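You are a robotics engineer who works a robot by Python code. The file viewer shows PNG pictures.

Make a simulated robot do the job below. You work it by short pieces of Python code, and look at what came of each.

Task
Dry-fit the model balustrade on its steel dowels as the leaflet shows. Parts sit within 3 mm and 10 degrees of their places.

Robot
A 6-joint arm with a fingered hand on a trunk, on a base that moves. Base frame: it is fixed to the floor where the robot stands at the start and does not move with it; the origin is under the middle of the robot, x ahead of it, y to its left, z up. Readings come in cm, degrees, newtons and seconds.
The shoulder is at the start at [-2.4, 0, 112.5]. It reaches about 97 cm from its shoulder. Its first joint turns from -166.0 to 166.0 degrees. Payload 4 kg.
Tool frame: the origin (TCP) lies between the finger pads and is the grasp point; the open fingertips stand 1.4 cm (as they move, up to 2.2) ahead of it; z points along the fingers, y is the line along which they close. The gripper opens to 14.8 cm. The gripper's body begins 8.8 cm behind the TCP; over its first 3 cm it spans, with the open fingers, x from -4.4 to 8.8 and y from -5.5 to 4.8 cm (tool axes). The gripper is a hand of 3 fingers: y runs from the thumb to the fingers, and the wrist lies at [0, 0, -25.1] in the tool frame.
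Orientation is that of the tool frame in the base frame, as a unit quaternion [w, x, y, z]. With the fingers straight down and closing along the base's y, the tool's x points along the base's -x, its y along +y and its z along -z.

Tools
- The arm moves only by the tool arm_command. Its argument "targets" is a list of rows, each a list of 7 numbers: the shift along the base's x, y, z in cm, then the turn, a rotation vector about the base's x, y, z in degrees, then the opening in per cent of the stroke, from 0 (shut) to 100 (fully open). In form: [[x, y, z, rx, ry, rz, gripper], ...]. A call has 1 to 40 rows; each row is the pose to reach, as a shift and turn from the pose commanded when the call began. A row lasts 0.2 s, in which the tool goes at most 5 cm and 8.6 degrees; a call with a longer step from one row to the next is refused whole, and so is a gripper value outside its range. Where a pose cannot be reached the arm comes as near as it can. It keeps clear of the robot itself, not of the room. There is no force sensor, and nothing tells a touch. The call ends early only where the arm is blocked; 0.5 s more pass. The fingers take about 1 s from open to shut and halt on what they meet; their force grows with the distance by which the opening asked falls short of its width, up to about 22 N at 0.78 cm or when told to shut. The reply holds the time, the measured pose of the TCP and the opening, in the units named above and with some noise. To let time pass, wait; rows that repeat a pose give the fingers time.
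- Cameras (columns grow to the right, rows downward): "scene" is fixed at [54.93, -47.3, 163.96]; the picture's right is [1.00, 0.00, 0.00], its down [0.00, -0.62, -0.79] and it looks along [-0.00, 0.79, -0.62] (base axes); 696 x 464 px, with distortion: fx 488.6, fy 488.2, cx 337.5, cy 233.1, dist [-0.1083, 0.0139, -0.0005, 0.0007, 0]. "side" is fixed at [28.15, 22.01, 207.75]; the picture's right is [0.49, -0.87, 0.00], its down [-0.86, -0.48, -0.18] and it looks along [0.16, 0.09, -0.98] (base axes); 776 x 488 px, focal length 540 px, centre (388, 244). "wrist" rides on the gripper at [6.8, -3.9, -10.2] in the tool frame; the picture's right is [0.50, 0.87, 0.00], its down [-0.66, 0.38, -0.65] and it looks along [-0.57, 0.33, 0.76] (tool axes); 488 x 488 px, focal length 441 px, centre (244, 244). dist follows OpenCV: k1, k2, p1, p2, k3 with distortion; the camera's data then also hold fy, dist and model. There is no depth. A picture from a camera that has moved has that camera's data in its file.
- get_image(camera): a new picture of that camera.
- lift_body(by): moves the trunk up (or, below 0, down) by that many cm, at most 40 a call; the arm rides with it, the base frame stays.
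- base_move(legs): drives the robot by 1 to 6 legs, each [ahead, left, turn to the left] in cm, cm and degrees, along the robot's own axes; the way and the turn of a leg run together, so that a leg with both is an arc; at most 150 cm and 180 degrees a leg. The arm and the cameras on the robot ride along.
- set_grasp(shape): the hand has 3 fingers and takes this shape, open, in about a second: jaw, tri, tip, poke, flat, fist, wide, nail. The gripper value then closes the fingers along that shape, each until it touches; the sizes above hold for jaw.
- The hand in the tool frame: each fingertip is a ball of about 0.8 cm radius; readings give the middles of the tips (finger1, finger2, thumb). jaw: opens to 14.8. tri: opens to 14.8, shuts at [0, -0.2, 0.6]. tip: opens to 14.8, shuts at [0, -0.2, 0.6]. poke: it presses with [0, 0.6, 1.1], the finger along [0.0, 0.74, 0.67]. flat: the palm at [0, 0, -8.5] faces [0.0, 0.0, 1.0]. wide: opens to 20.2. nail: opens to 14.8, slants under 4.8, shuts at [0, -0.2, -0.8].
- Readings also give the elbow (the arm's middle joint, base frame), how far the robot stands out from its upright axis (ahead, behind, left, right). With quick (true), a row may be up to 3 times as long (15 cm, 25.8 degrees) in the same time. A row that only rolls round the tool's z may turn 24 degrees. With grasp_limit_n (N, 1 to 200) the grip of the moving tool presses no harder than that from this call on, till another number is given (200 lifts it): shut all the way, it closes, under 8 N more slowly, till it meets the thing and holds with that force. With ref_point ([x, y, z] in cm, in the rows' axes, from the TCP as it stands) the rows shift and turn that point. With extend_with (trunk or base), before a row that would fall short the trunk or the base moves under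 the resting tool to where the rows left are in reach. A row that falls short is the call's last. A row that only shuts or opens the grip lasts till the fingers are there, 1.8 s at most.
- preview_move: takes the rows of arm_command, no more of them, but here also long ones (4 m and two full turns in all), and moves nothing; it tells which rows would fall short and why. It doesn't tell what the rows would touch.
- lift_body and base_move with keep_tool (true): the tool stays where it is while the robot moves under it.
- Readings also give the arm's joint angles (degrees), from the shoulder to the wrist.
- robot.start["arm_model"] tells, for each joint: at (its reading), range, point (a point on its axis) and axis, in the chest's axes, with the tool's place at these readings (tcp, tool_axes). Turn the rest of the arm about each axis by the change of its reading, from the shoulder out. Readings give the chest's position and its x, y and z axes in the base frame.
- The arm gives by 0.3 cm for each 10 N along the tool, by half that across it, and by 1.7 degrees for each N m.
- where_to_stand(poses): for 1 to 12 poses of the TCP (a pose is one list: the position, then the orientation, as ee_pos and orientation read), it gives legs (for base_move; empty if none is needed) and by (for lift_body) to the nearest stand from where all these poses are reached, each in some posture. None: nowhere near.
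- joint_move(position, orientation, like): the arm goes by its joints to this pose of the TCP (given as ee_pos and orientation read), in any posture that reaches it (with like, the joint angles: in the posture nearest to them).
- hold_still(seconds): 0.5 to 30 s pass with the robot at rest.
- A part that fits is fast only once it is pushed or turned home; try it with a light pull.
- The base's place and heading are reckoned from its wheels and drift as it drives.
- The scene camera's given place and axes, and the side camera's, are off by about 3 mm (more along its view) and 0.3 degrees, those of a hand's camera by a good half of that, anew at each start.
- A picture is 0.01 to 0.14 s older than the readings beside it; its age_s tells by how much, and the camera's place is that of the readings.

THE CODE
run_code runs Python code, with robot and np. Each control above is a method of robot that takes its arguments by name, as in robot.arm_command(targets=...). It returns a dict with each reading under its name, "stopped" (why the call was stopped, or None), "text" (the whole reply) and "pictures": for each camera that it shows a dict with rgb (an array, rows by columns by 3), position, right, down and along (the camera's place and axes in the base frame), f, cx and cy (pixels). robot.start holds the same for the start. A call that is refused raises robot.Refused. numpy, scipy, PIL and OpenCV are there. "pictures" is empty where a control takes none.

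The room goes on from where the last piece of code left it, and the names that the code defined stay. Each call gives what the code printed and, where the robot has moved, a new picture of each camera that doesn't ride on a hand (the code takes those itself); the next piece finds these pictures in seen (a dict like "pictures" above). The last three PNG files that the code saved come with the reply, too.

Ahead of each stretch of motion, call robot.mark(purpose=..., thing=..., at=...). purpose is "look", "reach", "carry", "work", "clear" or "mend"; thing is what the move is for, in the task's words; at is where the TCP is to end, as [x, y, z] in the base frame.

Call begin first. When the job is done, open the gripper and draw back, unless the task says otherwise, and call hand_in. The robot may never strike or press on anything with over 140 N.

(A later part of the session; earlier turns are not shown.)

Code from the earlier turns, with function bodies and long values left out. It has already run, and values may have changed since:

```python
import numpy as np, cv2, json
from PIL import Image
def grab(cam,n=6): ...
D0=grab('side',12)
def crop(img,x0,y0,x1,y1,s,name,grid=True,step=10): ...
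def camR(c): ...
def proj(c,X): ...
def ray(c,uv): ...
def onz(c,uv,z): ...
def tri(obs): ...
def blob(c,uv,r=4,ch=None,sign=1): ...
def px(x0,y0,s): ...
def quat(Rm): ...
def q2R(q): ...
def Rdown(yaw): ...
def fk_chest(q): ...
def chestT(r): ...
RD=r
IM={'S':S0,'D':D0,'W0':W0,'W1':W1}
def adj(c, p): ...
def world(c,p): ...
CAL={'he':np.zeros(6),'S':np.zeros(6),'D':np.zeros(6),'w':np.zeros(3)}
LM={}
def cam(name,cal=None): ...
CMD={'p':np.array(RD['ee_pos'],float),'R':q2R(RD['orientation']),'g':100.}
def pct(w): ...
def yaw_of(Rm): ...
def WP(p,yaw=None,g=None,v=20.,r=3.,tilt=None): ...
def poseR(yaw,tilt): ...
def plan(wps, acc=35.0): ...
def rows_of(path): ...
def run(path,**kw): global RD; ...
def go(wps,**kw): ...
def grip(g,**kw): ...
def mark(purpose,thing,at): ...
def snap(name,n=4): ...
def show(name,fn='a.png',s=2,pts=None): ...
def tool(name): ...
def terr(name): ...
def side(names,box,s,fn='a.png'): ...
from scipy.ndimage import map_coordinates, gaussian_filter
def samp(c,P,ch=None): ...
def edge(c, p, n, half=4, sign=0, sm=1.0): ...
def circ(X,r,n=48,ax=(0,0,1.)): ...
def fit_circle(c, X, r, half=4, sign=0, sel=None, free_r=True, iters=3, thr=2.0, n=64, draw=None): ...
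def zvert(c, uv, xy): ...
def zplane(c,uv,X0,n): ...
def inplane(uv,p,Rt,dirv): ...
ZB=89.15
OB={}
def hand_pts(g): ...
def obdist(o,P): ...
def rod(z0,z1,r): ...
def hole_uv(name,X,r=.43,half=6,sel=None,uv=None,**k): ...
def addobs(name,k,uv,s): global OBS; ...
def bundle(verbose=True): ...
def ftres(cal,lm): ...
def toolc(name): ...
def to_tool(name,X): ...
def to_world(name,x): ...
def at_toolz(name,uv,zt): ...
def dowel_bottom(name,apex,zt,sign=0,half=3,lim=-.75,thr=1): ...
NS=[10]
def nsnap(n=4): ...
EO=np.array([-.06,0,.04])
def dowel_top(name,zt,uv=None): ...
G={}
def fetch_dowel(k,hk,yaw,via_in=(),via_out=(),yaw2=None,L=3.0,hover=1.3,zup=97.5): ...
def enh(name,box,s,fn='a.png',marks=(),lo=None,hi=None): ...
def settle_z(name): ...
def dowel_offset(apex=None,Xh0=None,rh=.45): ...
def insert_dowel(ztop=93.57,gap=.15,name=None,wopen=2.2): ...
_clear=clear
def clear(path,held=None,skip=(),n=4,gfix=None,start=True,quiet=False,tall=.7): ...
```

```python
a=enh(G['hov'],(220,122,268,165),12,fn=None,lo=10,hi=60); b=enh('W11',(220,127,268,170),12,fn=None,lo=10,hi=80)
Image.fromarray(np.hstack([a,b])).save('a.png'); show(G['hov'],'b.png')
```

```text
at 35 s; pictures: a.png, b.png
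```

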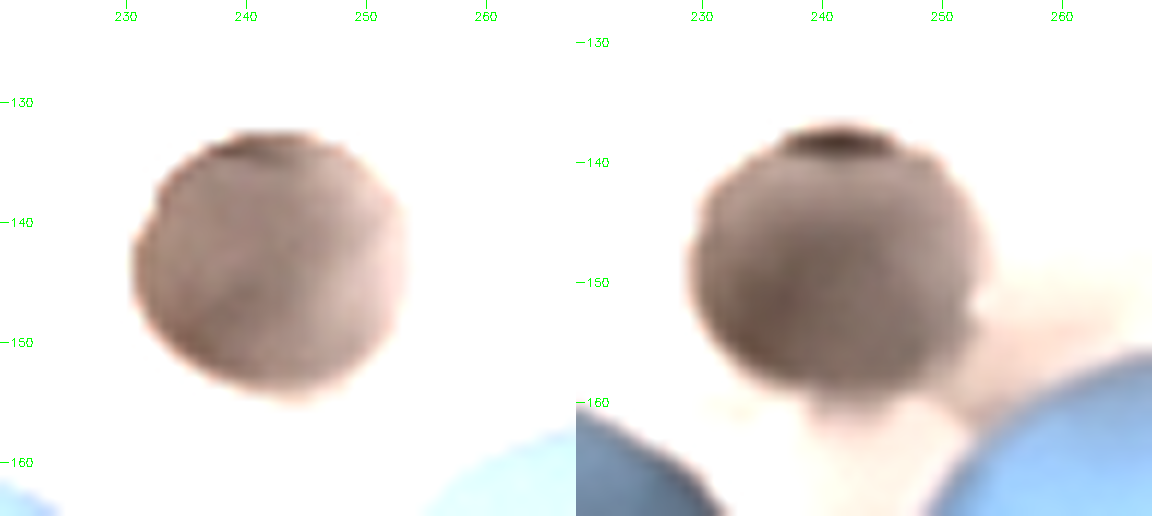

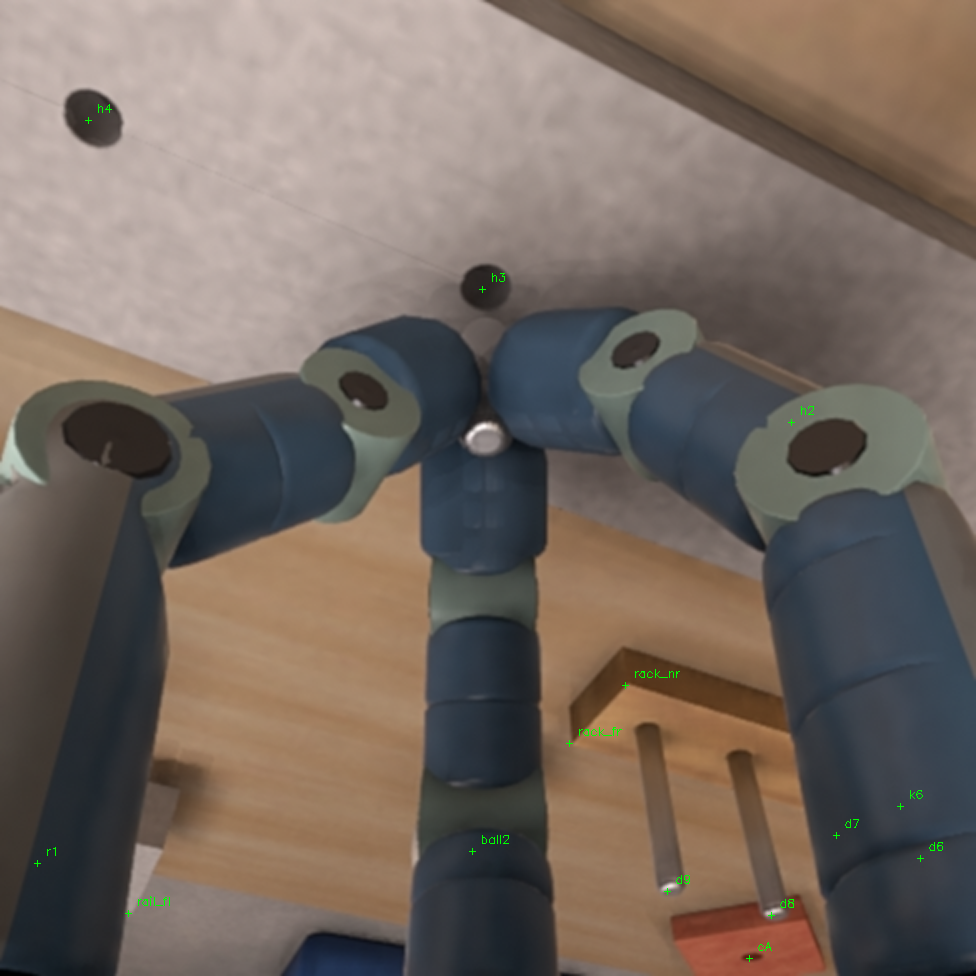

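```python
insert_dowel()
fetch_dowel('d3','h4',34,via_in=[WP([48,62,100],r=5)],via_out=[WP([48,62,100],r=5)],yaw2=14)
dowel_offset()
```

```text
t 36.5 n 5 cmd [43.57 41.32 93.66] err [-0.15 -0.06  0.02] rot err [-0.13  0.1  -0.11] w 0.59 q [-11.5, 16.6, 0.0, 121.8, -3.0, 34.3, -75.9]
top moved px [-0.08  0.13]
t 37.5 n 1 cmd [43.57 41.32 93.66] err [-0.18 -0.06  0.04] rot err [-0.13  0.1  -0.11] w 2.38 q [-11.6, 16.5, 0.0, 121.8, -3.0, 34.3, -75.9]
clear: hand-base 0.2@0, hand-rack 0.4@15, hand-eh3 0.6@0, hand-d2 1.1@15
t 40.9 n 15 cmd [45.03 76.01 92.45] err [-0.   -0.    0.18] rot err [-0.47 -0.02 -0.17] w 2.44 q [-40.0, 49.7, 0.0, 62.6, -5.7, 62.3, -67.3]
t 42.6 n 1 cmd [45.03 76.01 92.45] err [-0.01  0.01  0.16] rot err [-0.36  0.01 -0.17] w 0.53 q [-40.0, 49.7, 0.0, 62.7, -5.7, 62.2, -67.3]
W18 top (array([-0.09, -0.01, -0.02]), array([240.18, 221.17]), np.float64(0.2785413151066656)) [[0.78, 0.4, 0.52], [-0.75, 0.48, 0.5], [0.0, -0.89, 0.42]]
clear: hand-d2 1.1@0, held-base 1.3@16, hand-bal1 1.4@0, hand-bal2 2.2@0
t 46.2 n 16 cmd [45.86 34.79 96.34] err [-0.11 -0.12  0.19] rot err [-0.26  0.2  -0.11] w 0.54 q [-1.6, 13.1, 0.0, 121.0, -0.7, 38.5, -87.6]
hole [45.73 34.8  92.1 ] r 0.459 vs LM [-0.17 -0.    0.  ] | top [-0.14 -0.03 -0.02] bot [-0.07 -0.07  2.86] 0.019 12 | hole-top [-0.21 -0.01] hole-bot [-0.14  0.06 -1.37]
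corr [-0.16  0.04]
at 46 s; pictures: scene, side, b.png, a.png
```

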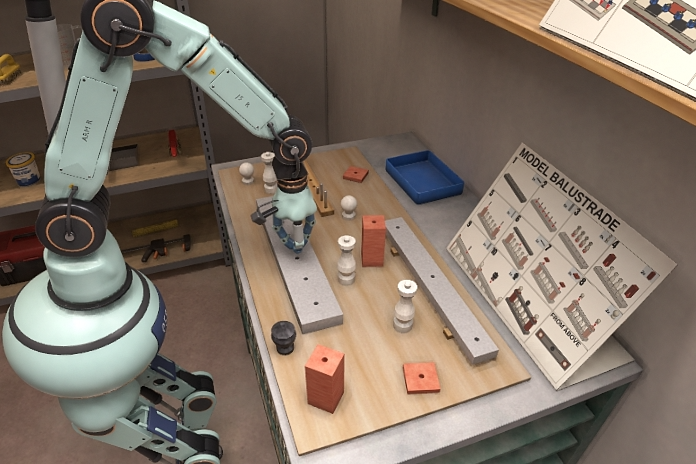

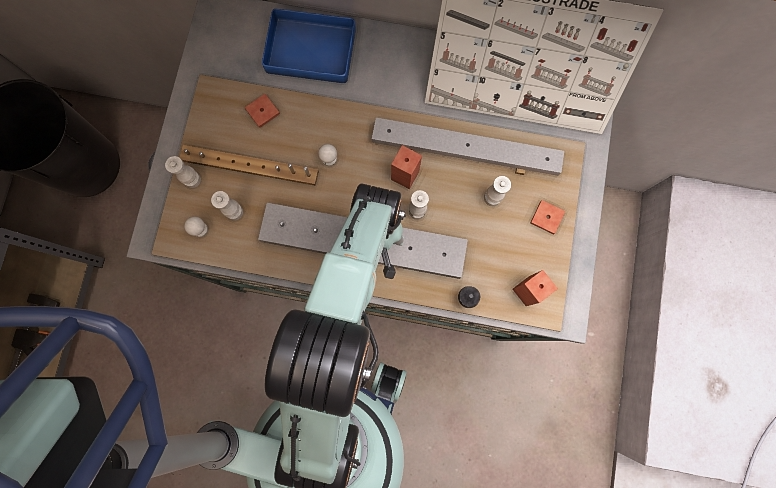

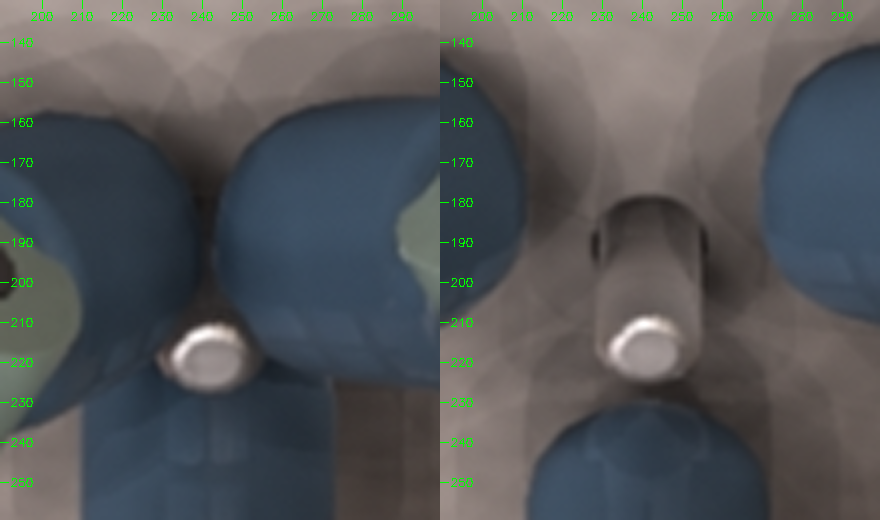

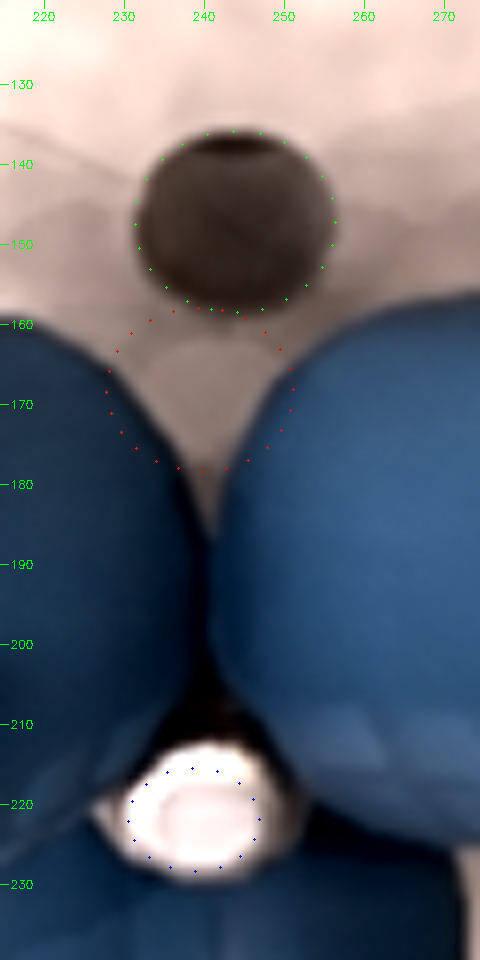

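```python
def dowel_offset(apex=None,Xh0=None,rh=.45,sign=1):
    nm=G['hov']; settle_z(nm); c=cam(nm); h=LM[G['hk']] if Xh0 is None else Xh0
    top=dowel_top(nm,G['zt'])[0]
    uv,Xh,r_,e_,n=hole_uv(nm,h,half=5,sel=lambda n,p:n[1]<.4,thr=1,r=rh)
    zs=G['zt']+G['L']-.12
    if apex is None:
        P=proj(c,circ(to_world(nm,np.r_[top[:2],zs]),.4)); apex=P[P[:,1].argmin()]
    b,eb,nb=dowel_bottom(nm,apex,zs,0,half=1.8,thr=.5)
    T_,B_=to_world(nm,top),to_world(nm,b)
    print('hole',Xh,'r',round(r_,3),'vs LM',Xh-h,'| top',top,'bot',b,round(eb,3),nb,'| hole-top',(Xh-T_)[:2],'hole-bot',(Xh-B_))
    box=(215,105,275,240); Image.fromarray(np.hstack([enh(nm,box,7,fn=None),enh(nm,box,7,fn=None,marks=[(proj(c,circ(Xh,r_,24)),(0,255,0)),(proj(c,circ(B_,.4,24)),(255,0,0)),(proj(c,circ(T_,.24,16)),(0,0,255))])])).save('a.png')
    G['corr']=(.3*(Xh-T_)+.7*(Xh-B_))[:2]; G['Xh']=Xh; print('corr',G['corr'])
dowel_offset(apex=(240.5,162))
```

```text
hole [45.73 34.8  92.1 ] r 0.459 vs LM [-0.17 -0.    0.  ] | top [-0.14 -0.03 -0.02] bot [-0.16  0.06  2.86] 0.002 10 | hole-top [-0.21 -0.01] hole-bot [-0.19 -0.08 -1.37]
corr [-0.2  -0.06]
at 46 s; pictures: a.png
```

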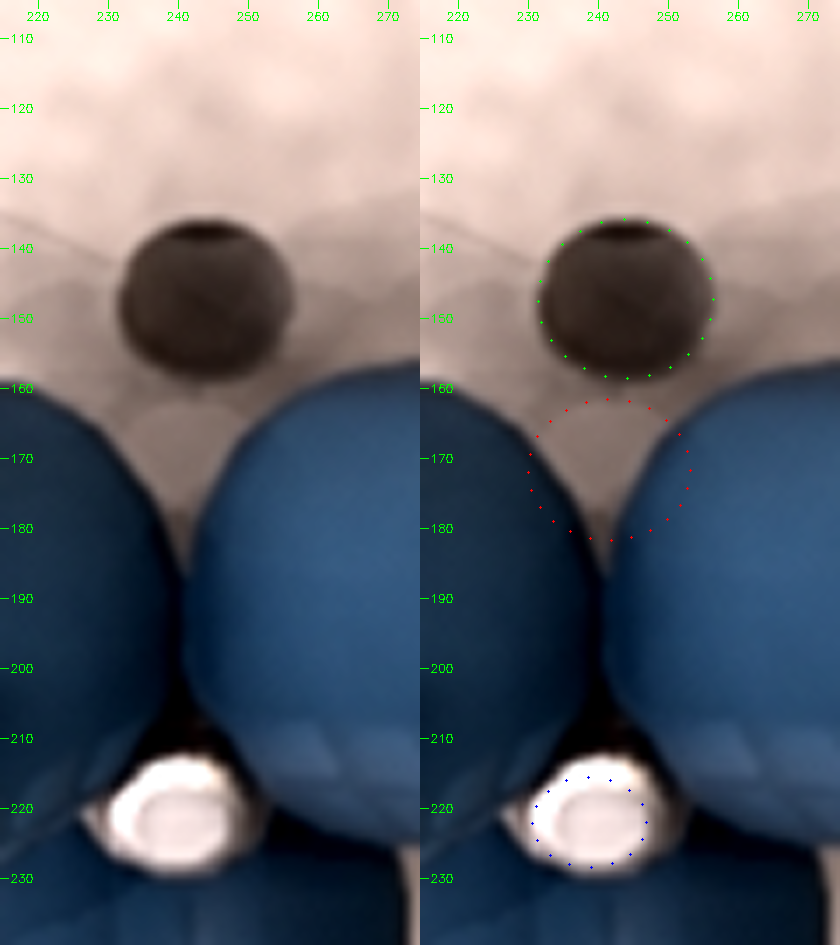

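```python
insert_dowel()
print(LM['d2'],LM['d1'],LM['bal1'],LM['d3']-LM['d4'])
d=LM['d2']; g=np.array([d[0],d[1],92.45])
for yaw in (-17,-14,-11,-8):
    path=plan([WP(CMD['p']+[0,0,3.2],v=10,r=1.5),WP([49.5,62,100.5],r=5),WP([46.3,79.2,99.5],yaw=yaw,r=2),WP([g[0],g[1],97],yaw=yaw,g=pct(2.0),r=2.2),WP(g+[0,0,1.2],v=9,r=.3),WP(g,v=4)])
    print(yaw,len(path)); _clear(path,skip=['d2','base','rack','eh4'],n=5)
```

```text
t 47.6 n 5 cmd [45.67 34.73 93.66] err [-0.07  0.08  0.17] rot err [-0.36  0.07 -0.11] w 0.54 q [-1.7, 16.1, 0.0, 122.3, -0.9, 34.1, -87.3]
top moved px [ 0.06 -0.04]
t 48.6 n 1 cmd [45.67 34.73 93.66] err [-0.07  0.08  0.19] rot err [-0.36  0.07 -0.11] w 2.35 q [-1.7, 16.0, 0.0, 122.4, -0.9, 34.2, -87.3]
[43.86 79.31 92.47] [42.77 82.64 92.47] [ 38.11  79.24 100.54] [-1.17  3.21  0.  ]
-17 18
clear: hand-d1 0.2@18, hand-bal1 0.4@18, hand-board 1.9@18, hand-eh3 2.7@4, hand-d9 2.8@7
-14 18
clear: hand-d1 0.4@18, hand-bal1 0.4@18, hand-board 1.9@18, hand-eh3 2.7@4, hand-d9 2.8@7
-11 18
clear: hand-bal1 0.4@18, hand-d1 0.5@18, hand-board 1.9@18, hand-eh3 2.7@4, hand-d9 2.8@7
-8 18
clear: hand-bal1 0.4@18, hand-d1 0.7@18, hand-board 1.9@18, hand-eh3 2.7@4, hand-d9 2.8@7
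at 49 s; pictures: scene, side, b.png
```

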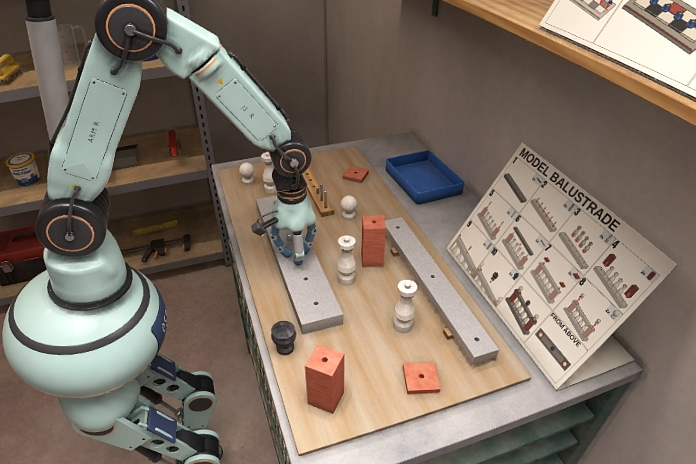

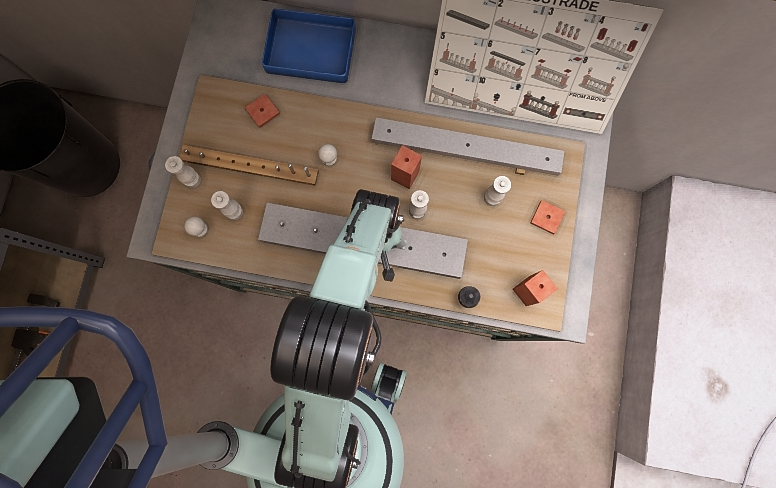

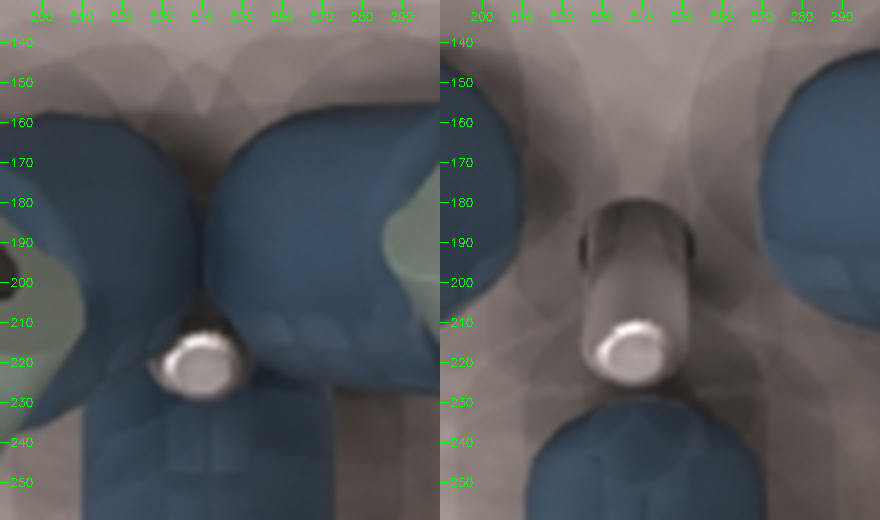

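```python
LM['d2'][:2]=[43.87,79.42]; LM['d1'][:2]=[42.74,82.73]
clear.__defaults__=(None,(),4,None,True,False,.3)
fetch_dowel('d2','h5',-11,via_in=[WP([49.5,62,100.5],r=5),WP([46.3,79.2,99.5],yaw=-11,r=2)],via_out=[WP([46.3,78.7,99.7],r=2),WP([49,62,100.5],r=5)],hover=1.8)
clear.__defaults__=(None,(),4,None,True,False,.7)
dowel_offset()
```

```text
clear: hand-base 0.2@0, hand-d1 0.4@18, hand-bal1 0.4@18, hand-rack 0.4@18
t 52.5 n 18 cmd [43.93 79.42 92.45] err [-0.32 -0.01  0.  ] rot err [-0.32  0.26 -0.02] w 2.38 q [-42.4, 54.2, 0.0, 54.0, -5.5, 66.6, -20.4]
t 53.8 n 1 cmd [43.93 79.42 92.45] err [-0.32 -0.01  0.01] rot err [-0.32  0.26 -0.02] w 0.58 q [-42.4, 54.2, 0.0, 54.1, -5.5, 66.6, -20.4]
W22 top (array([ 2.89,  4.4 , -0.04]), array([424.61, 211.39]), np.float64(6.067488348605704)) [[0.78, 0.42, 0.49], [-0.8, 0.43, 0.54], [0.02, -0.95, 0.43]]
clear: hand-d1 0.4@0, hand-bal1 0.4@0, hand-bal3 0.6@17, held-base 1.8@20
t 58.3 n 20 cmd [50.21 23.34 96.83] err [-0.13 -0.08  0.05] rot err [-0.32  0.26 -0.02] w 0.66 q [15.0, 16.0, 0.0, 115.3, 2.6, 41.7, -81.7]
hole [48.03 28.06 92.09] r 0.453 vs LM [-0.12 -0.14  0.  ] | top [-0.19 -0.03 -0.02] bot [-0.19  0.02  2.86] 0.0 16 | hole-top [-2.26  4.74] hole-bot [-2.25  4.7  -1.91]
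corr [-2.25  4.71]
at 58 s; pictures: scene, side, a.png
```

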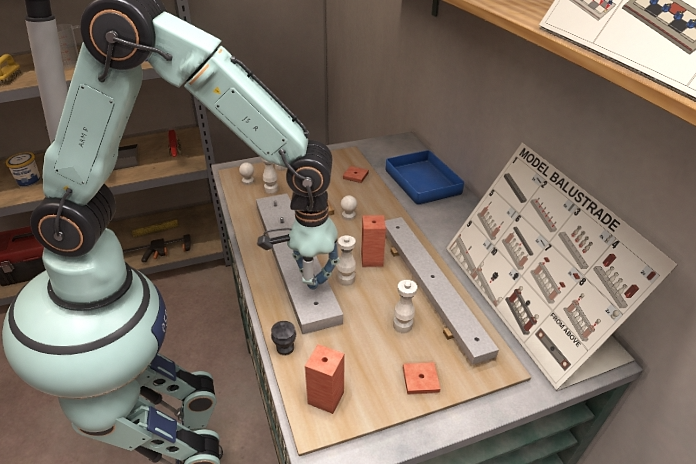

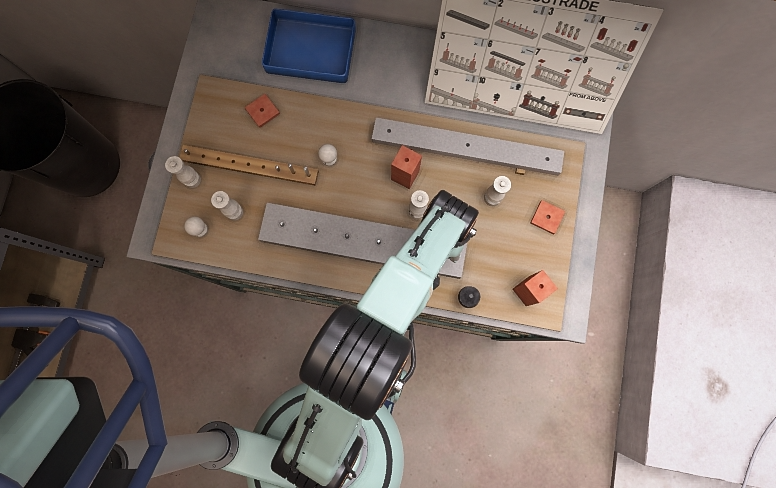

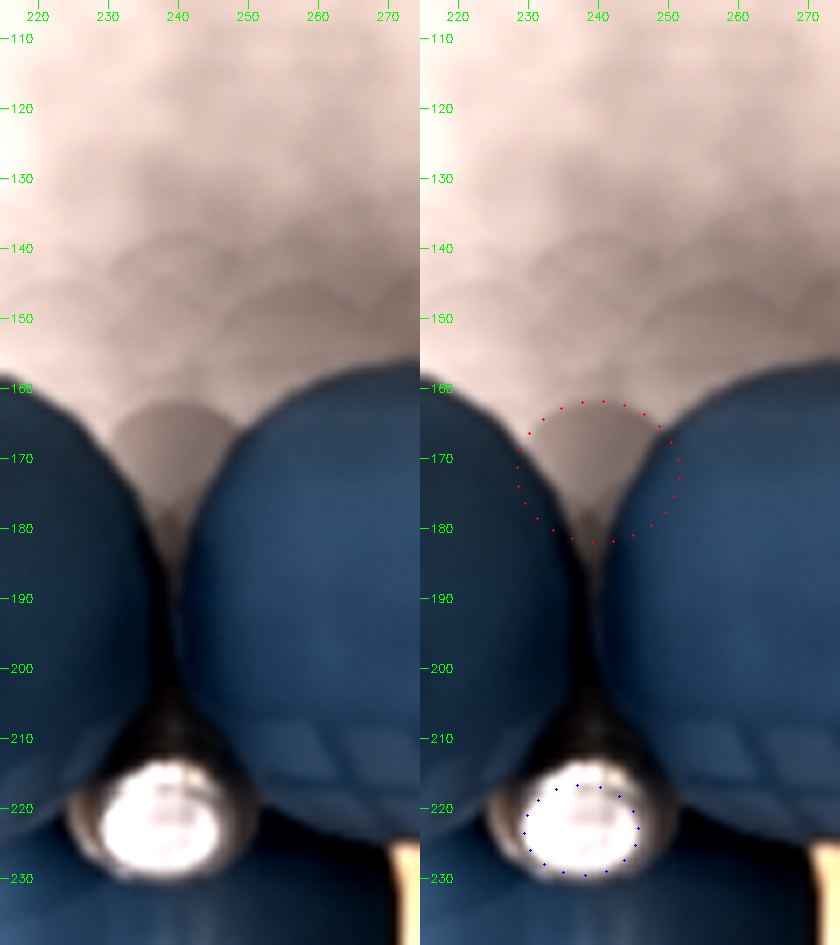

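```python
def dowel_top(name,zt,uv=None):
    c=cam(name); img=c['f32'].mean(2)
    if uv is None:
        sub=gaussian_filter(img,3)[205:240,228:256]; j,i=np.unravel_index(sub.argmax(),sub.shape); uv=(i+228,j+205+1.5)
    X0=at_toolz(name,uv,zt)
    try: X,r_,e_,E=fit_circle(c,X0,.25,half=3,sign=-1,sel=lambda n,p:n[1]>-.3,free_r=False,thr=2)
    except Exception: X=X0; r_=0
    if np.linalg.norm(X-X0)>.2: X=X0; print('top fit failed')
    return to_tool(name,X),proj(c,X)[0],r_
print(dowel_top('W22',-.02))
def diffimg(camn,ref,fn,box=None,s=2):
    n=grab(camn,3); a=n['f32']; b=ref['f32']; a=a*np.median(b)/np.median(a)
    o=np.stack([a.mean(2),b.mean(2),b.mean(2)],-1).clip(0,255).astype(np.uint8)
    crop(o,*(box or (0,0,o.shape[1],o.shape[0])),s,fn,step=20)
diffimg('side',D0,'b.png',(140,70,600,340),3)
show(G['hov'],'c.png')
G['hk']='h6'; dowel_offset()
```

```text
(array([-0.02, -0.45, -0.02]), array([228. , 213.5]), 0)
hole [50.44 21.01 92.09] r 0.451 vs LM [-0.12 -0.08  0.  ] | top [-0.18 -0.04 -0.02] bot [-0.19  0.02  2.86] 0.0 16 | hole-top [ 0.17 -2.31] hole-bot [ 0.16 -2.36 -1.91]
corr [ 0.17 -2.34]
at 58 s; pictures: b.png, c.png, a.png
```

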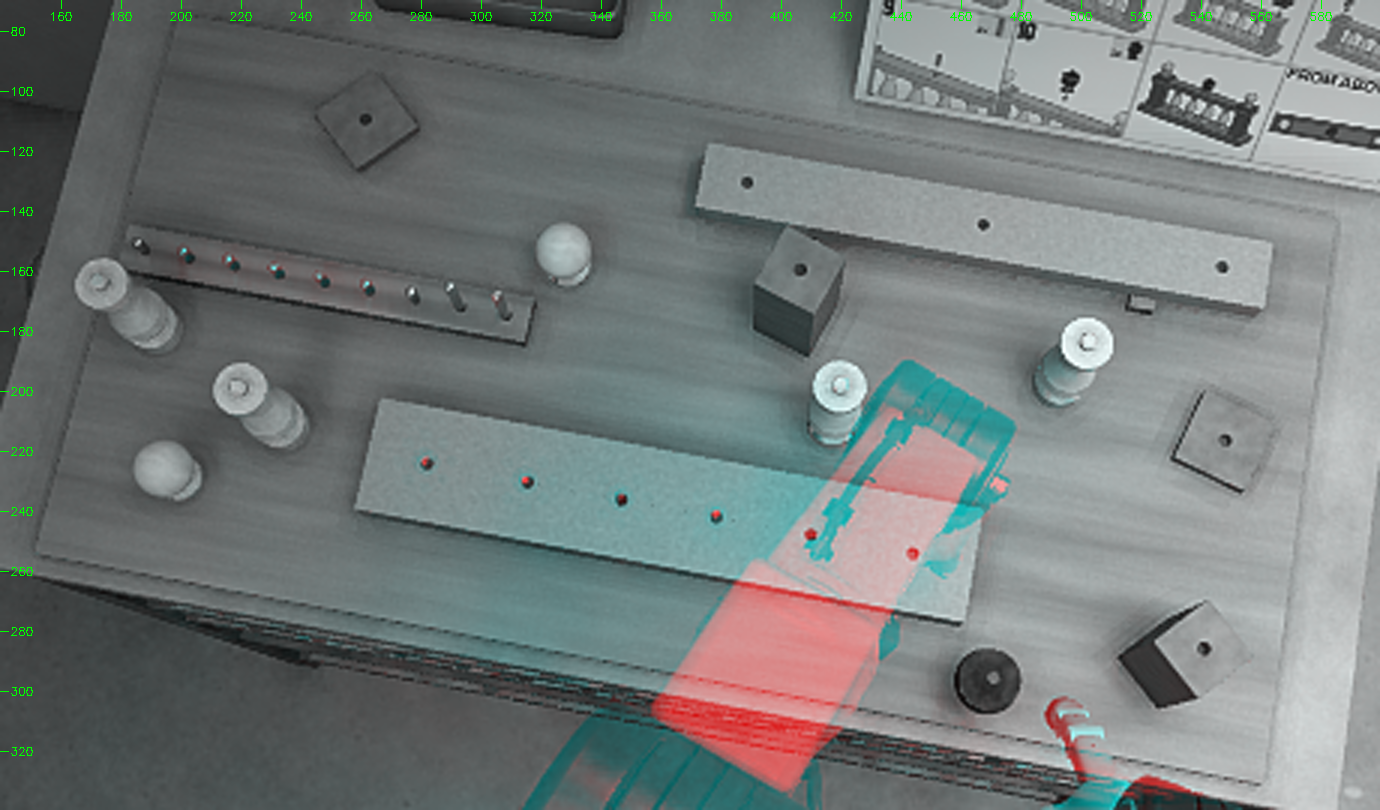

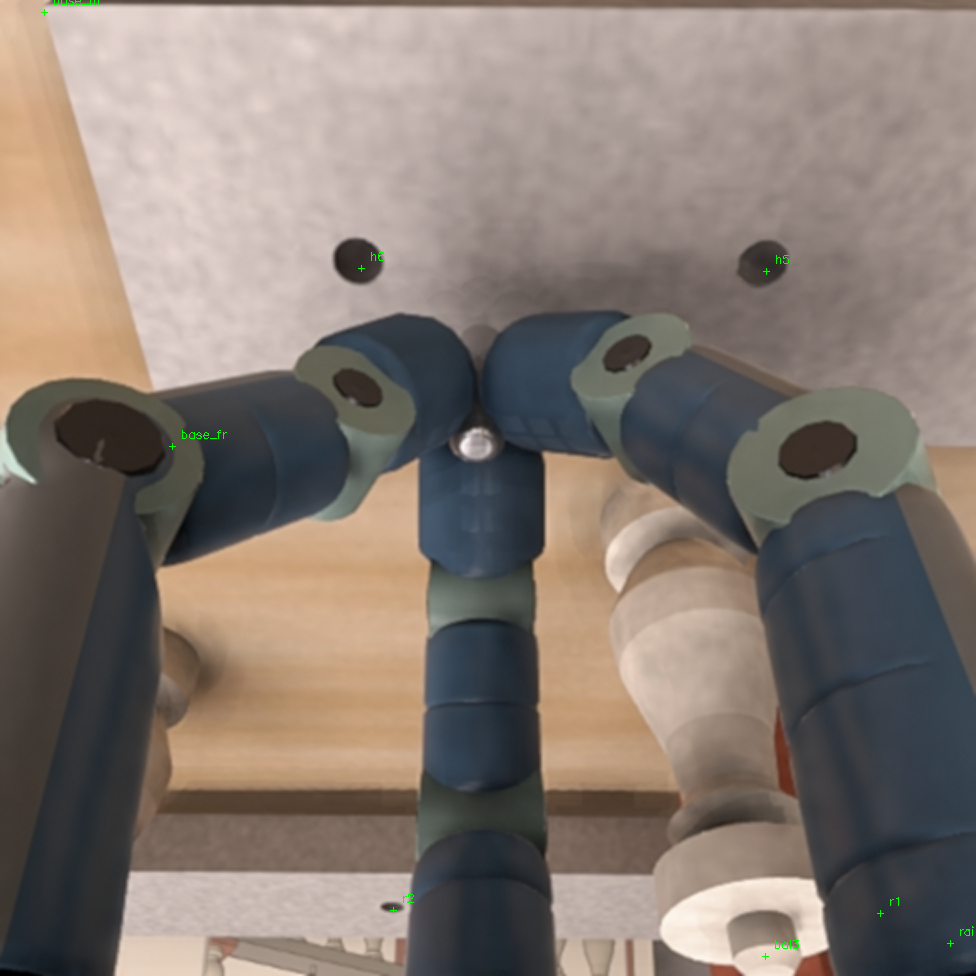

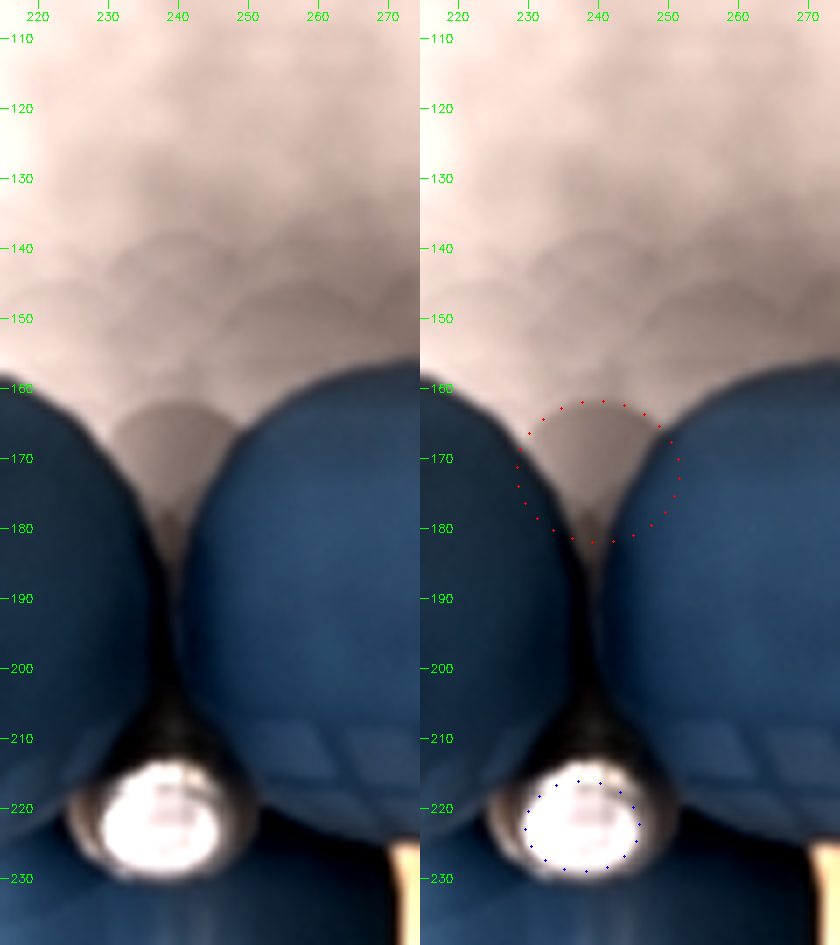

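```python
p=CMD['p']+np.r_[G['corr'],-.3]
mark('carry','steel dowel',[p[0],p[1],93.66])
go([WP(p,v=8)]); G['hov']=nsnap(6); dowel_offset(apex=(240.5,162))
```

```text
t 59.3 n 3 cmd [50.38 20.99 96.53] err [-0.04  0.01  0.08] rot err [-0.32  0.26 -0.02] w 0.68 q [18.2, 16.8, 0.0, 114.9, 3.2, 41.4, -85.3]
hole [50.37 21.06 92.09] r 0.454 vs LM [-0.19 -0.03  0.  ] | top [-0.18 -0.03 -0.02] bot [-0.19  0.    2.86] 0.002 9 | hole-top [-0.02  0.07] hole-bot [-0.02  0.06 -1.62]
corr [-0.02  0.06]
at 59 s; pictures: scene, side, a.png
```

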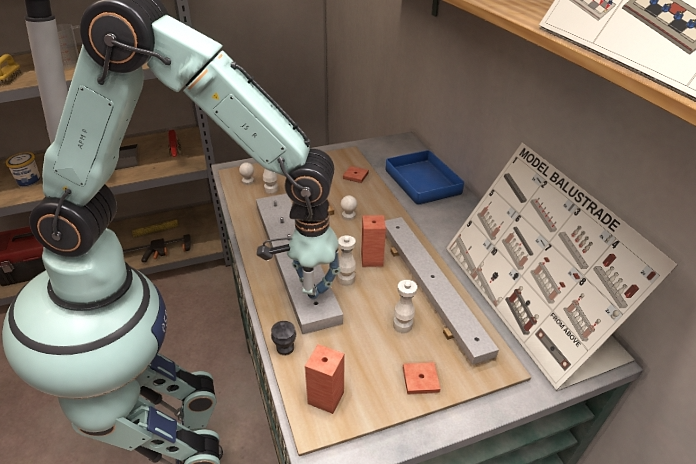

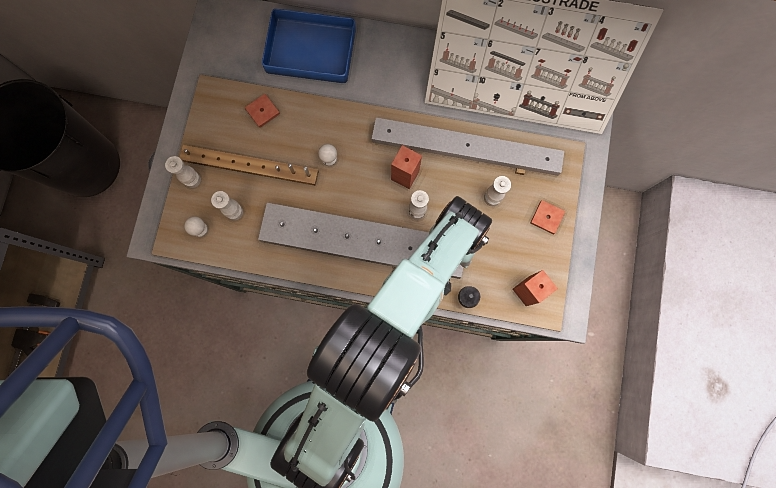

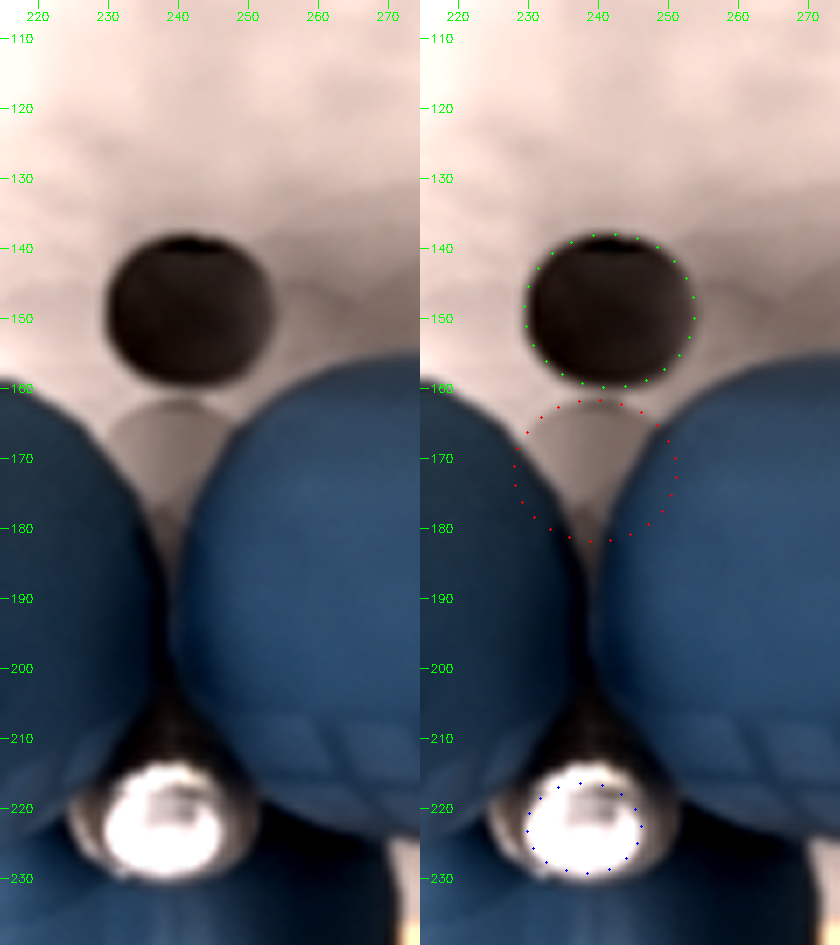

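```python
def fetch_dowel(k,hk,yaw,via_in=(),via_out=(),yaw2=None,L=3.0,hover=1.7,zup=97.5,first=3.2,h=None,gdrop=0.,lift=None):
    d=LM[k].copy(); ztop=92.47 if L<4 else 95.63
    g=np.array([d[0],d[1],ztop+.02-gdrop])-EO
    path=plan([WP(CMD['p']+[0,0,first],v=10,r=1.5)]+list(via_in)+[WP([g[0],g[1],max(ztop+4.5,zup)],yaw=yaw,g=pct(2.2),r=2.2),WP(g+[0,0,1.2+gdrop],v=9,r=.3),WP(g,v=4)])
    if clear(path,skip=[k])<0: raise RuntimeError('path')
    mark('reach','steel dowel',g); run(path)
    grip(0,grasp_limit_n=12); a=nsnap(); del OB[k]
    zt=ztop-(CMD['p'][2]+EO[2]); print(a,RD['fingertips'])
    G.update(pick=a,zt=zt,L=L,hk=hk)
    if not .15<RD['width']<.9: raise RuntimeError('grip')
    yaw2=yaw if yaw2 is None else yaw2
    h=LM[hk] if h is None else h; off=Rdown(yaw2)@np.array([-.1,0,0]); zt2=h[2]+hover+L+zt
    q=np.array([h[0]-off[0]-.1,h[1]-off[1]-.07,zt2])-EO
    path=plan([WP(CMD['p']+[0,0,1.6],v=5,r=.1),WP([g[0],g[1],max(zup,g[2]+4.5)],v=14,r=2.)]+list(via_out)+[WP(q+[0,0,2.2],yaw=yaw2,r=2.),WP(q,v=7)])
    if clear(path,rod(0,L,.4),skip=['rack','board'],gfix=3)<0: raise RuntimeError('path')
    mark('carry','steel dowel',q-[0,0,hover+1.4]); run(path)
    G['hov']=nsnap(6)
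insert_dowel()
fetch_dowel('d7','h5',-41,via_in=[WP([44.5,38,100],r=6)],via_out=[WP([47,60,100.5],r=2),WP([44.5,40,100],r=6)],yaw2=-31,zup=99.5)
dowel_offset()
```

```text
t 61.0 n 6 cmd [50.36 21.05 93.66] err [-0.15 -0.    0.15] rot err [-0.32  0.26 -0.02] w 0.68 q [17.9, 19.9, 0.0, 115.9, 3.4, 37.2, -85.3]
top moved px [0.02 0.37]
t 61.9 n 1 cmd [50.36 21.05 93.66] err [-0.17 -0.    0.16] rot err [-0.32  0.26 -0.02] w 2.36 q [17.9, 19.9, 0.0, 116.0, 3.4, 37.2, -85.3]
clear: hand-base 0.2@0, hand-rack 0.4@18, hand-eh6 0.6@0, hand-bal3 1.7@4
t 65.9 n 18 cmd [49.6  62.91 92.45] err [ 0.04 -0.06 -0.05] rot err [-0.21  0.08  0.04] w 2.23 q [-28.5, 38.4, 0.0, 83.9, -4.8, 51.2, -3.4]
t 67.2 n 1 cmd [49.6  62.91 92.45] err [ 0.04 -0.05 -0.04] rot err [-0.11  0.04  0.04] w 0.32 q [-28.5, 38.3, 0.0, 83.9, -4.8, 51.2, -3.5]
W27 [[0.82, 0.44, 0.56], [-0.67, 0.54, 0.6], [-0.04, -1.04, 0.65]]
clear: hand-d8 1.6@0, held-base 1.7@15, hand-bal3 2.3@14, hand-bal2 2.4@0
t 70.7 n 15 cmd [48.02 28.19 96.73] err [-0.01 -0.07  0.04] rot err [-0.25 -0.05 -0.1 ] w 0.21 q [8.3, 13.7, 0.0, 119.3, 1.5, 39.5, -54.1]
Traceback (most recent call last):
  File "code36", line 21, in <module>
    dowel_offset()
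    ~~~~~~~~~~~~^^
  File "code31", line 9, in dowel_offset
    b,eb,nb=dowel_bottom(nm,apex,zs,0,half=1.8,thr=.5)
            ~~~~~~~~~~~~^^^^^^^^^^^^^^^^^^^^^^^^^^^^^^
  File "code22", line 13, in dowel_bottom
    X,r_,e_,E=fit_circle(c,X,.4,half=half,sign=sign,sel=lambda n,p:n[1]<lim,free_r=False,thr=thr); return to_tool(name,X),e_,len(E)
              ~~~~~~~~~~^^^^^^^^^^^^^^^^^^^^^^^^^^^^^^^^^^^^^^^^^^^^^^^^^^^^^^^^^^^^^^^^^^^^^^^^^
  File "code17", line 30, in fit_circle
    Q=np.array([onz(c,e,X[2]) for e in E])[:,:2]
      ~~~~~~~~~~~~~~~~~~~~~~~~~~~~~~~~~~~~^^^^^^
IndexError: too many indices for array: array is 1-dimensional, but 2 were indexed
at 71 s; pictures: scene, side, b.png
```

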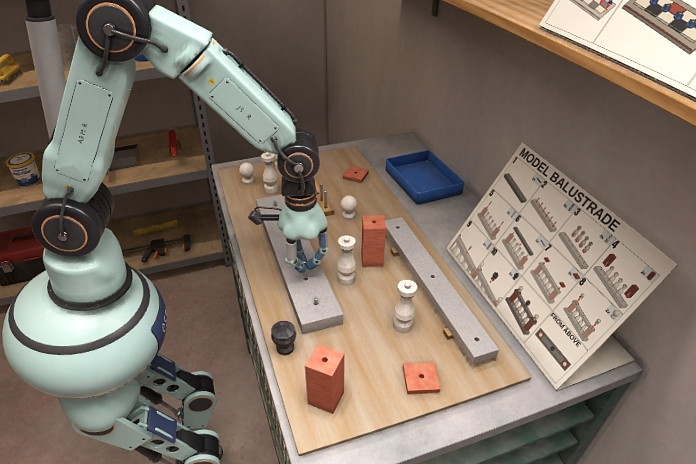

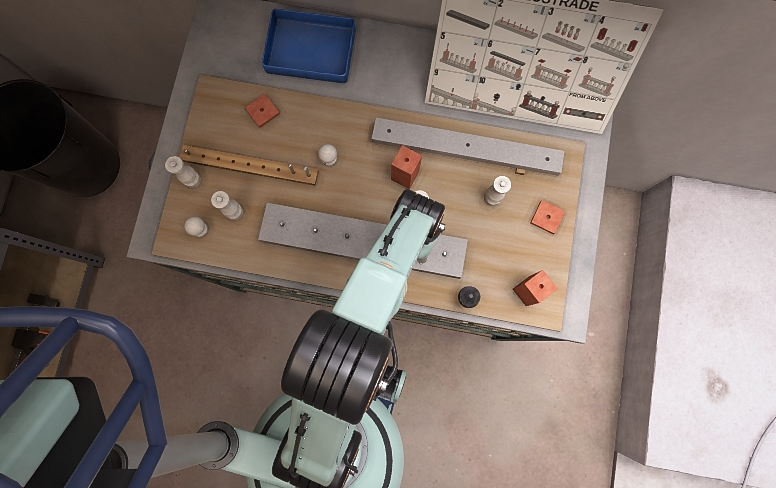

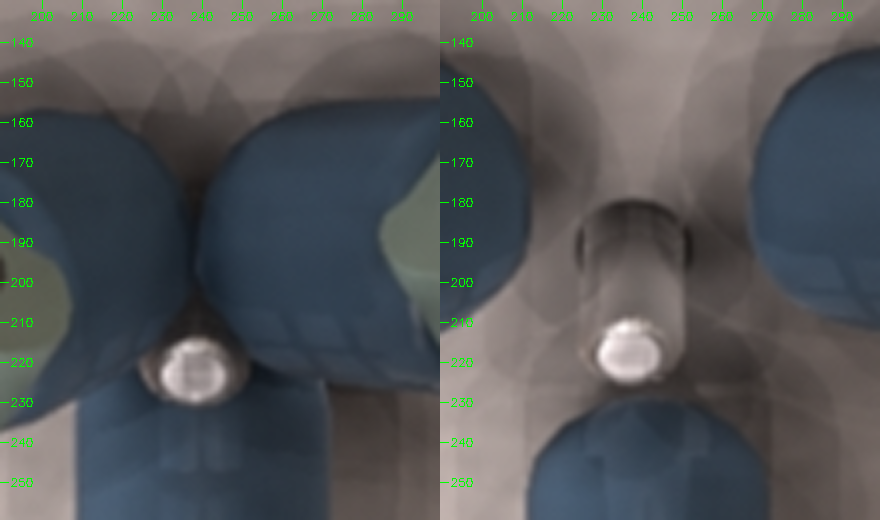

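```python
box=(205,105,285,245); Image.fromarray(np.hstack([enh(G['pick'],box,7,fn=None),enh(G['hov'],box,7,fn=None)])).save('a.png')
```

```text
at 71 s; pictures: a.png
```

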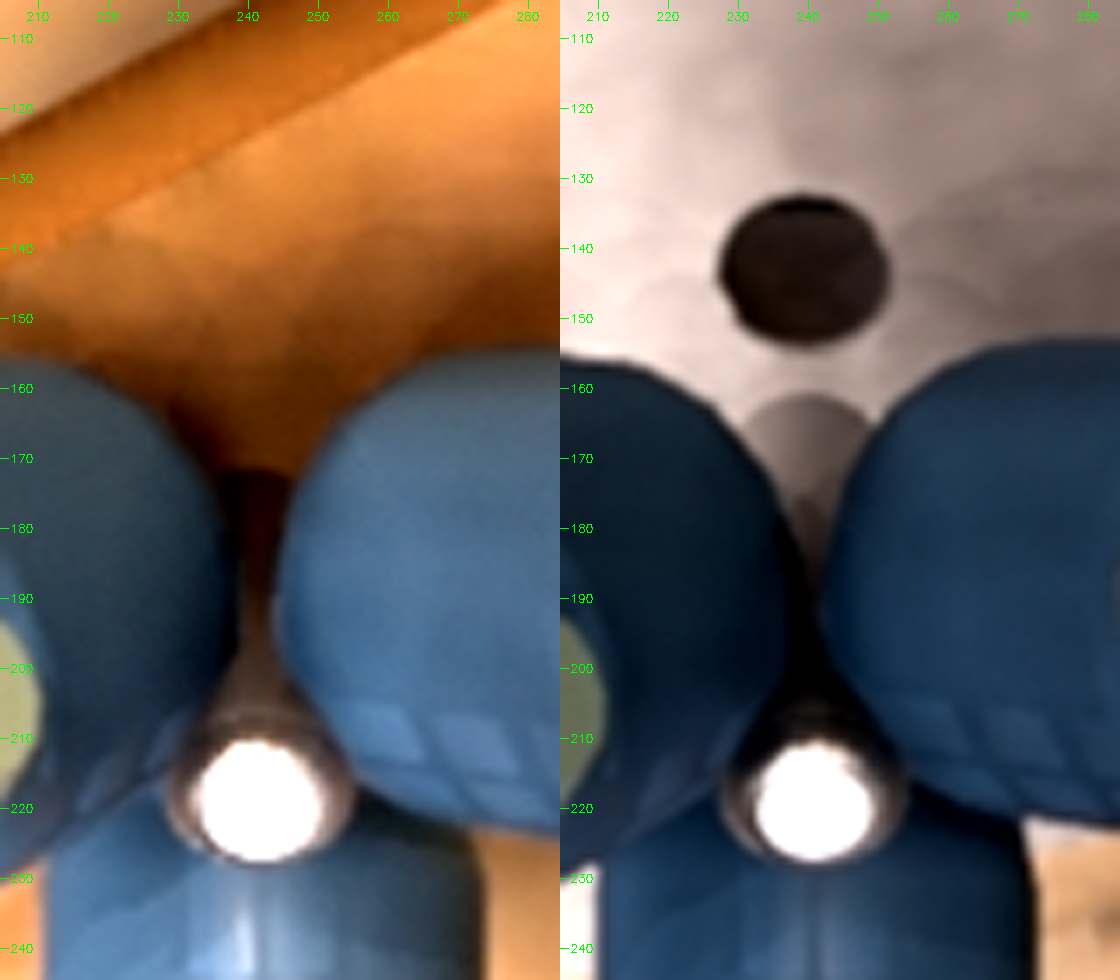

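```python
dowel_offset(apex=(240,161))
```

```text
hole [48.07 27.96 92.09] r 0.454 vs LM [-0.08 -0.24  0.  ] | top [-0.05 -0.01 -0.02] bot [-0.16 -0.    2.86] 0.003 16 | hole-top [ 0.01 -0.09] hole-bot [-0.09 -0.04 -1.79]
corr [-0.06 -0.05]
at 71 s; pictures: a.png
```

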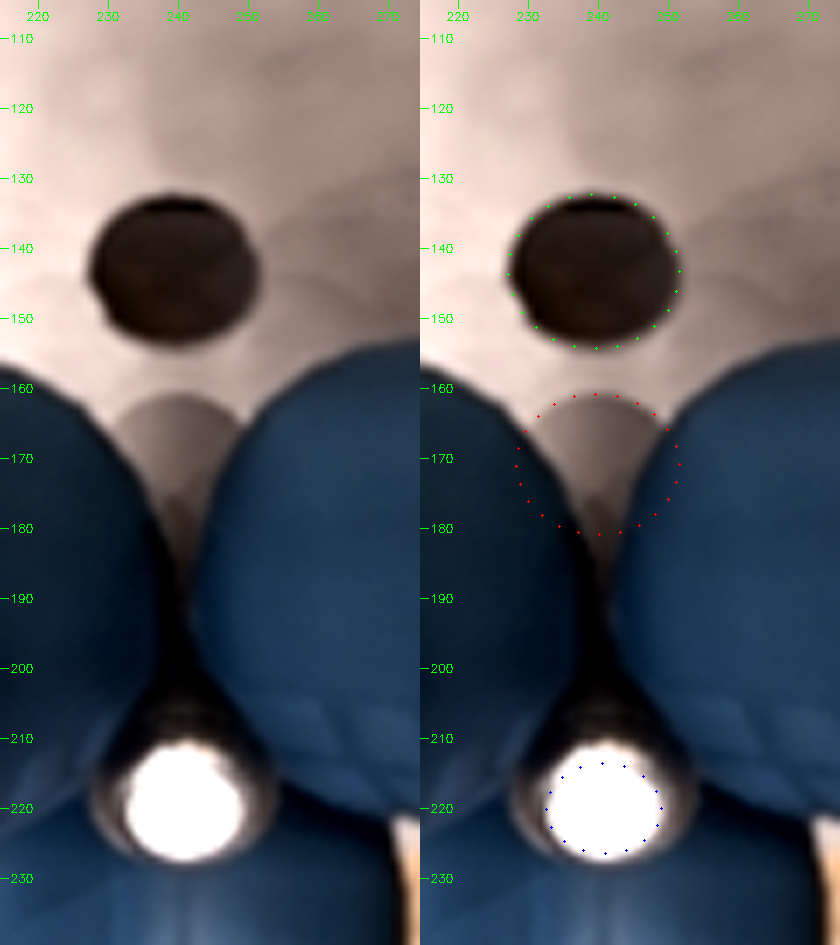

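```python
insert_dowel()
def overlay(name,box,s,marks,fn=None):
    return enh(name,box,s,fn=fn,marks=marks,lo=0,hi=255)
for nm,k in (('W0','bal3'),('W0','bal4'),('W1','bal3'),('W23','bal3')):
    c=cam(nm); X=LM[k].copy()
    for z in (100.05,):
        X[2]=z; o=fit_circle(c,X,1.75,half=4,sign=-1); print(nm,k,'disc',o[:3],len(o[3]))
    if nm!='W23':
        X=LM[k].copy(); X[2]=ZB+.05; dv=(proj(c,X)[0]-proj(c,LM[k])[0]); dv/=np.linalg.norm(dv)
        o=fit_circle(c,X,1.75,half=3,sign=1,sel=lambda n,p:n@dv>.1); print(nm,k,'foot',o[:3],len(o[3]))
c=cam('W23'); X=LM['bal3']; 
ms=[(proj(c,circ([X[0],X[1],z],r,60)),col) for z,r,col in[(100.05,1.75,(255,0,0)),(99.15,1.75,(0,255,0)),(100.54,.55,(0,0,255)),(89.2,1.75,(0,255,255))]]
overlay('W23',(280,220,440,488),4,ms,'a.png')
c=cam('W1'); ms=[(proj(c,circ([X[0],X[1],z],r,60)),col) for z,r,col in[(100.05,1.75,(255,0,0)),(99.15,1.75,(0,255,0)),(100.54,.55,(0,0,255)),(89.2,1.75,(0,255,255))]]
overlay('W1',(0,55,110,180),8,ms,'c.png')
```

```text
t 72.4 n 6 cmd [47.96 28.13 93.66] err [ 0.08 -0.06  0.05] rot err [-0.28 -0.16 -0.1 ] w 0.26 q [8.3, 17.0, 0.0, 120.7, 1.6, 34.7, -54.3]
top moved px [0.45 1.66]
t 73.6 n 1 cmd [47.96 28.13 93.66] err [ 0.1  -0.07  0.06] rot err [-0.25 -0.05 -0.1 ] w 2.12 q [8.3, 17.0, 0.0, 120.6, 1.6, 34.8, -54.3]
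W0 bal3 disc (array([ 56.86,  31.17, 100.05]), np.float64(1.8561127750881845), np.float64(0.010722762659791624)) 64
W0 bal3 foot (array([56.57, 31.13, 89.2 ]), np.float64(2.1120747484421556), np.float64(0.054959283006448256)) 25
W0 bal4 disc (array([ 67.92,  17.78, 100.05]), np.float64(1.8319398675399583), np.float64(0.017478067415975965)) 60
W0 bal4 foot (array([67.76, 17.69, 89.2 ]), np.float64(1.9015541092134596), np.float64(0.007861923210828615)) 30
W1 bal3 disc (array([ 56.81,  31.08, 100.05]), np.float64(1.816631159131259), np.float64(0.0044329401185947415)) 45
W1 bal3 foot (array([56.78, 31.1 , 89.2 ]), np.float64(1.968556619494858), np.float64(0.021227307158228303)) 24
W23 bal3 disc (array([ 56.67,  31.  , 100.05]), np.float64(1.817385644379177), np.float64(0.004231659979146096)) 41
at 74 s; pictures: scene, side, b.png, a.png, c.png
```

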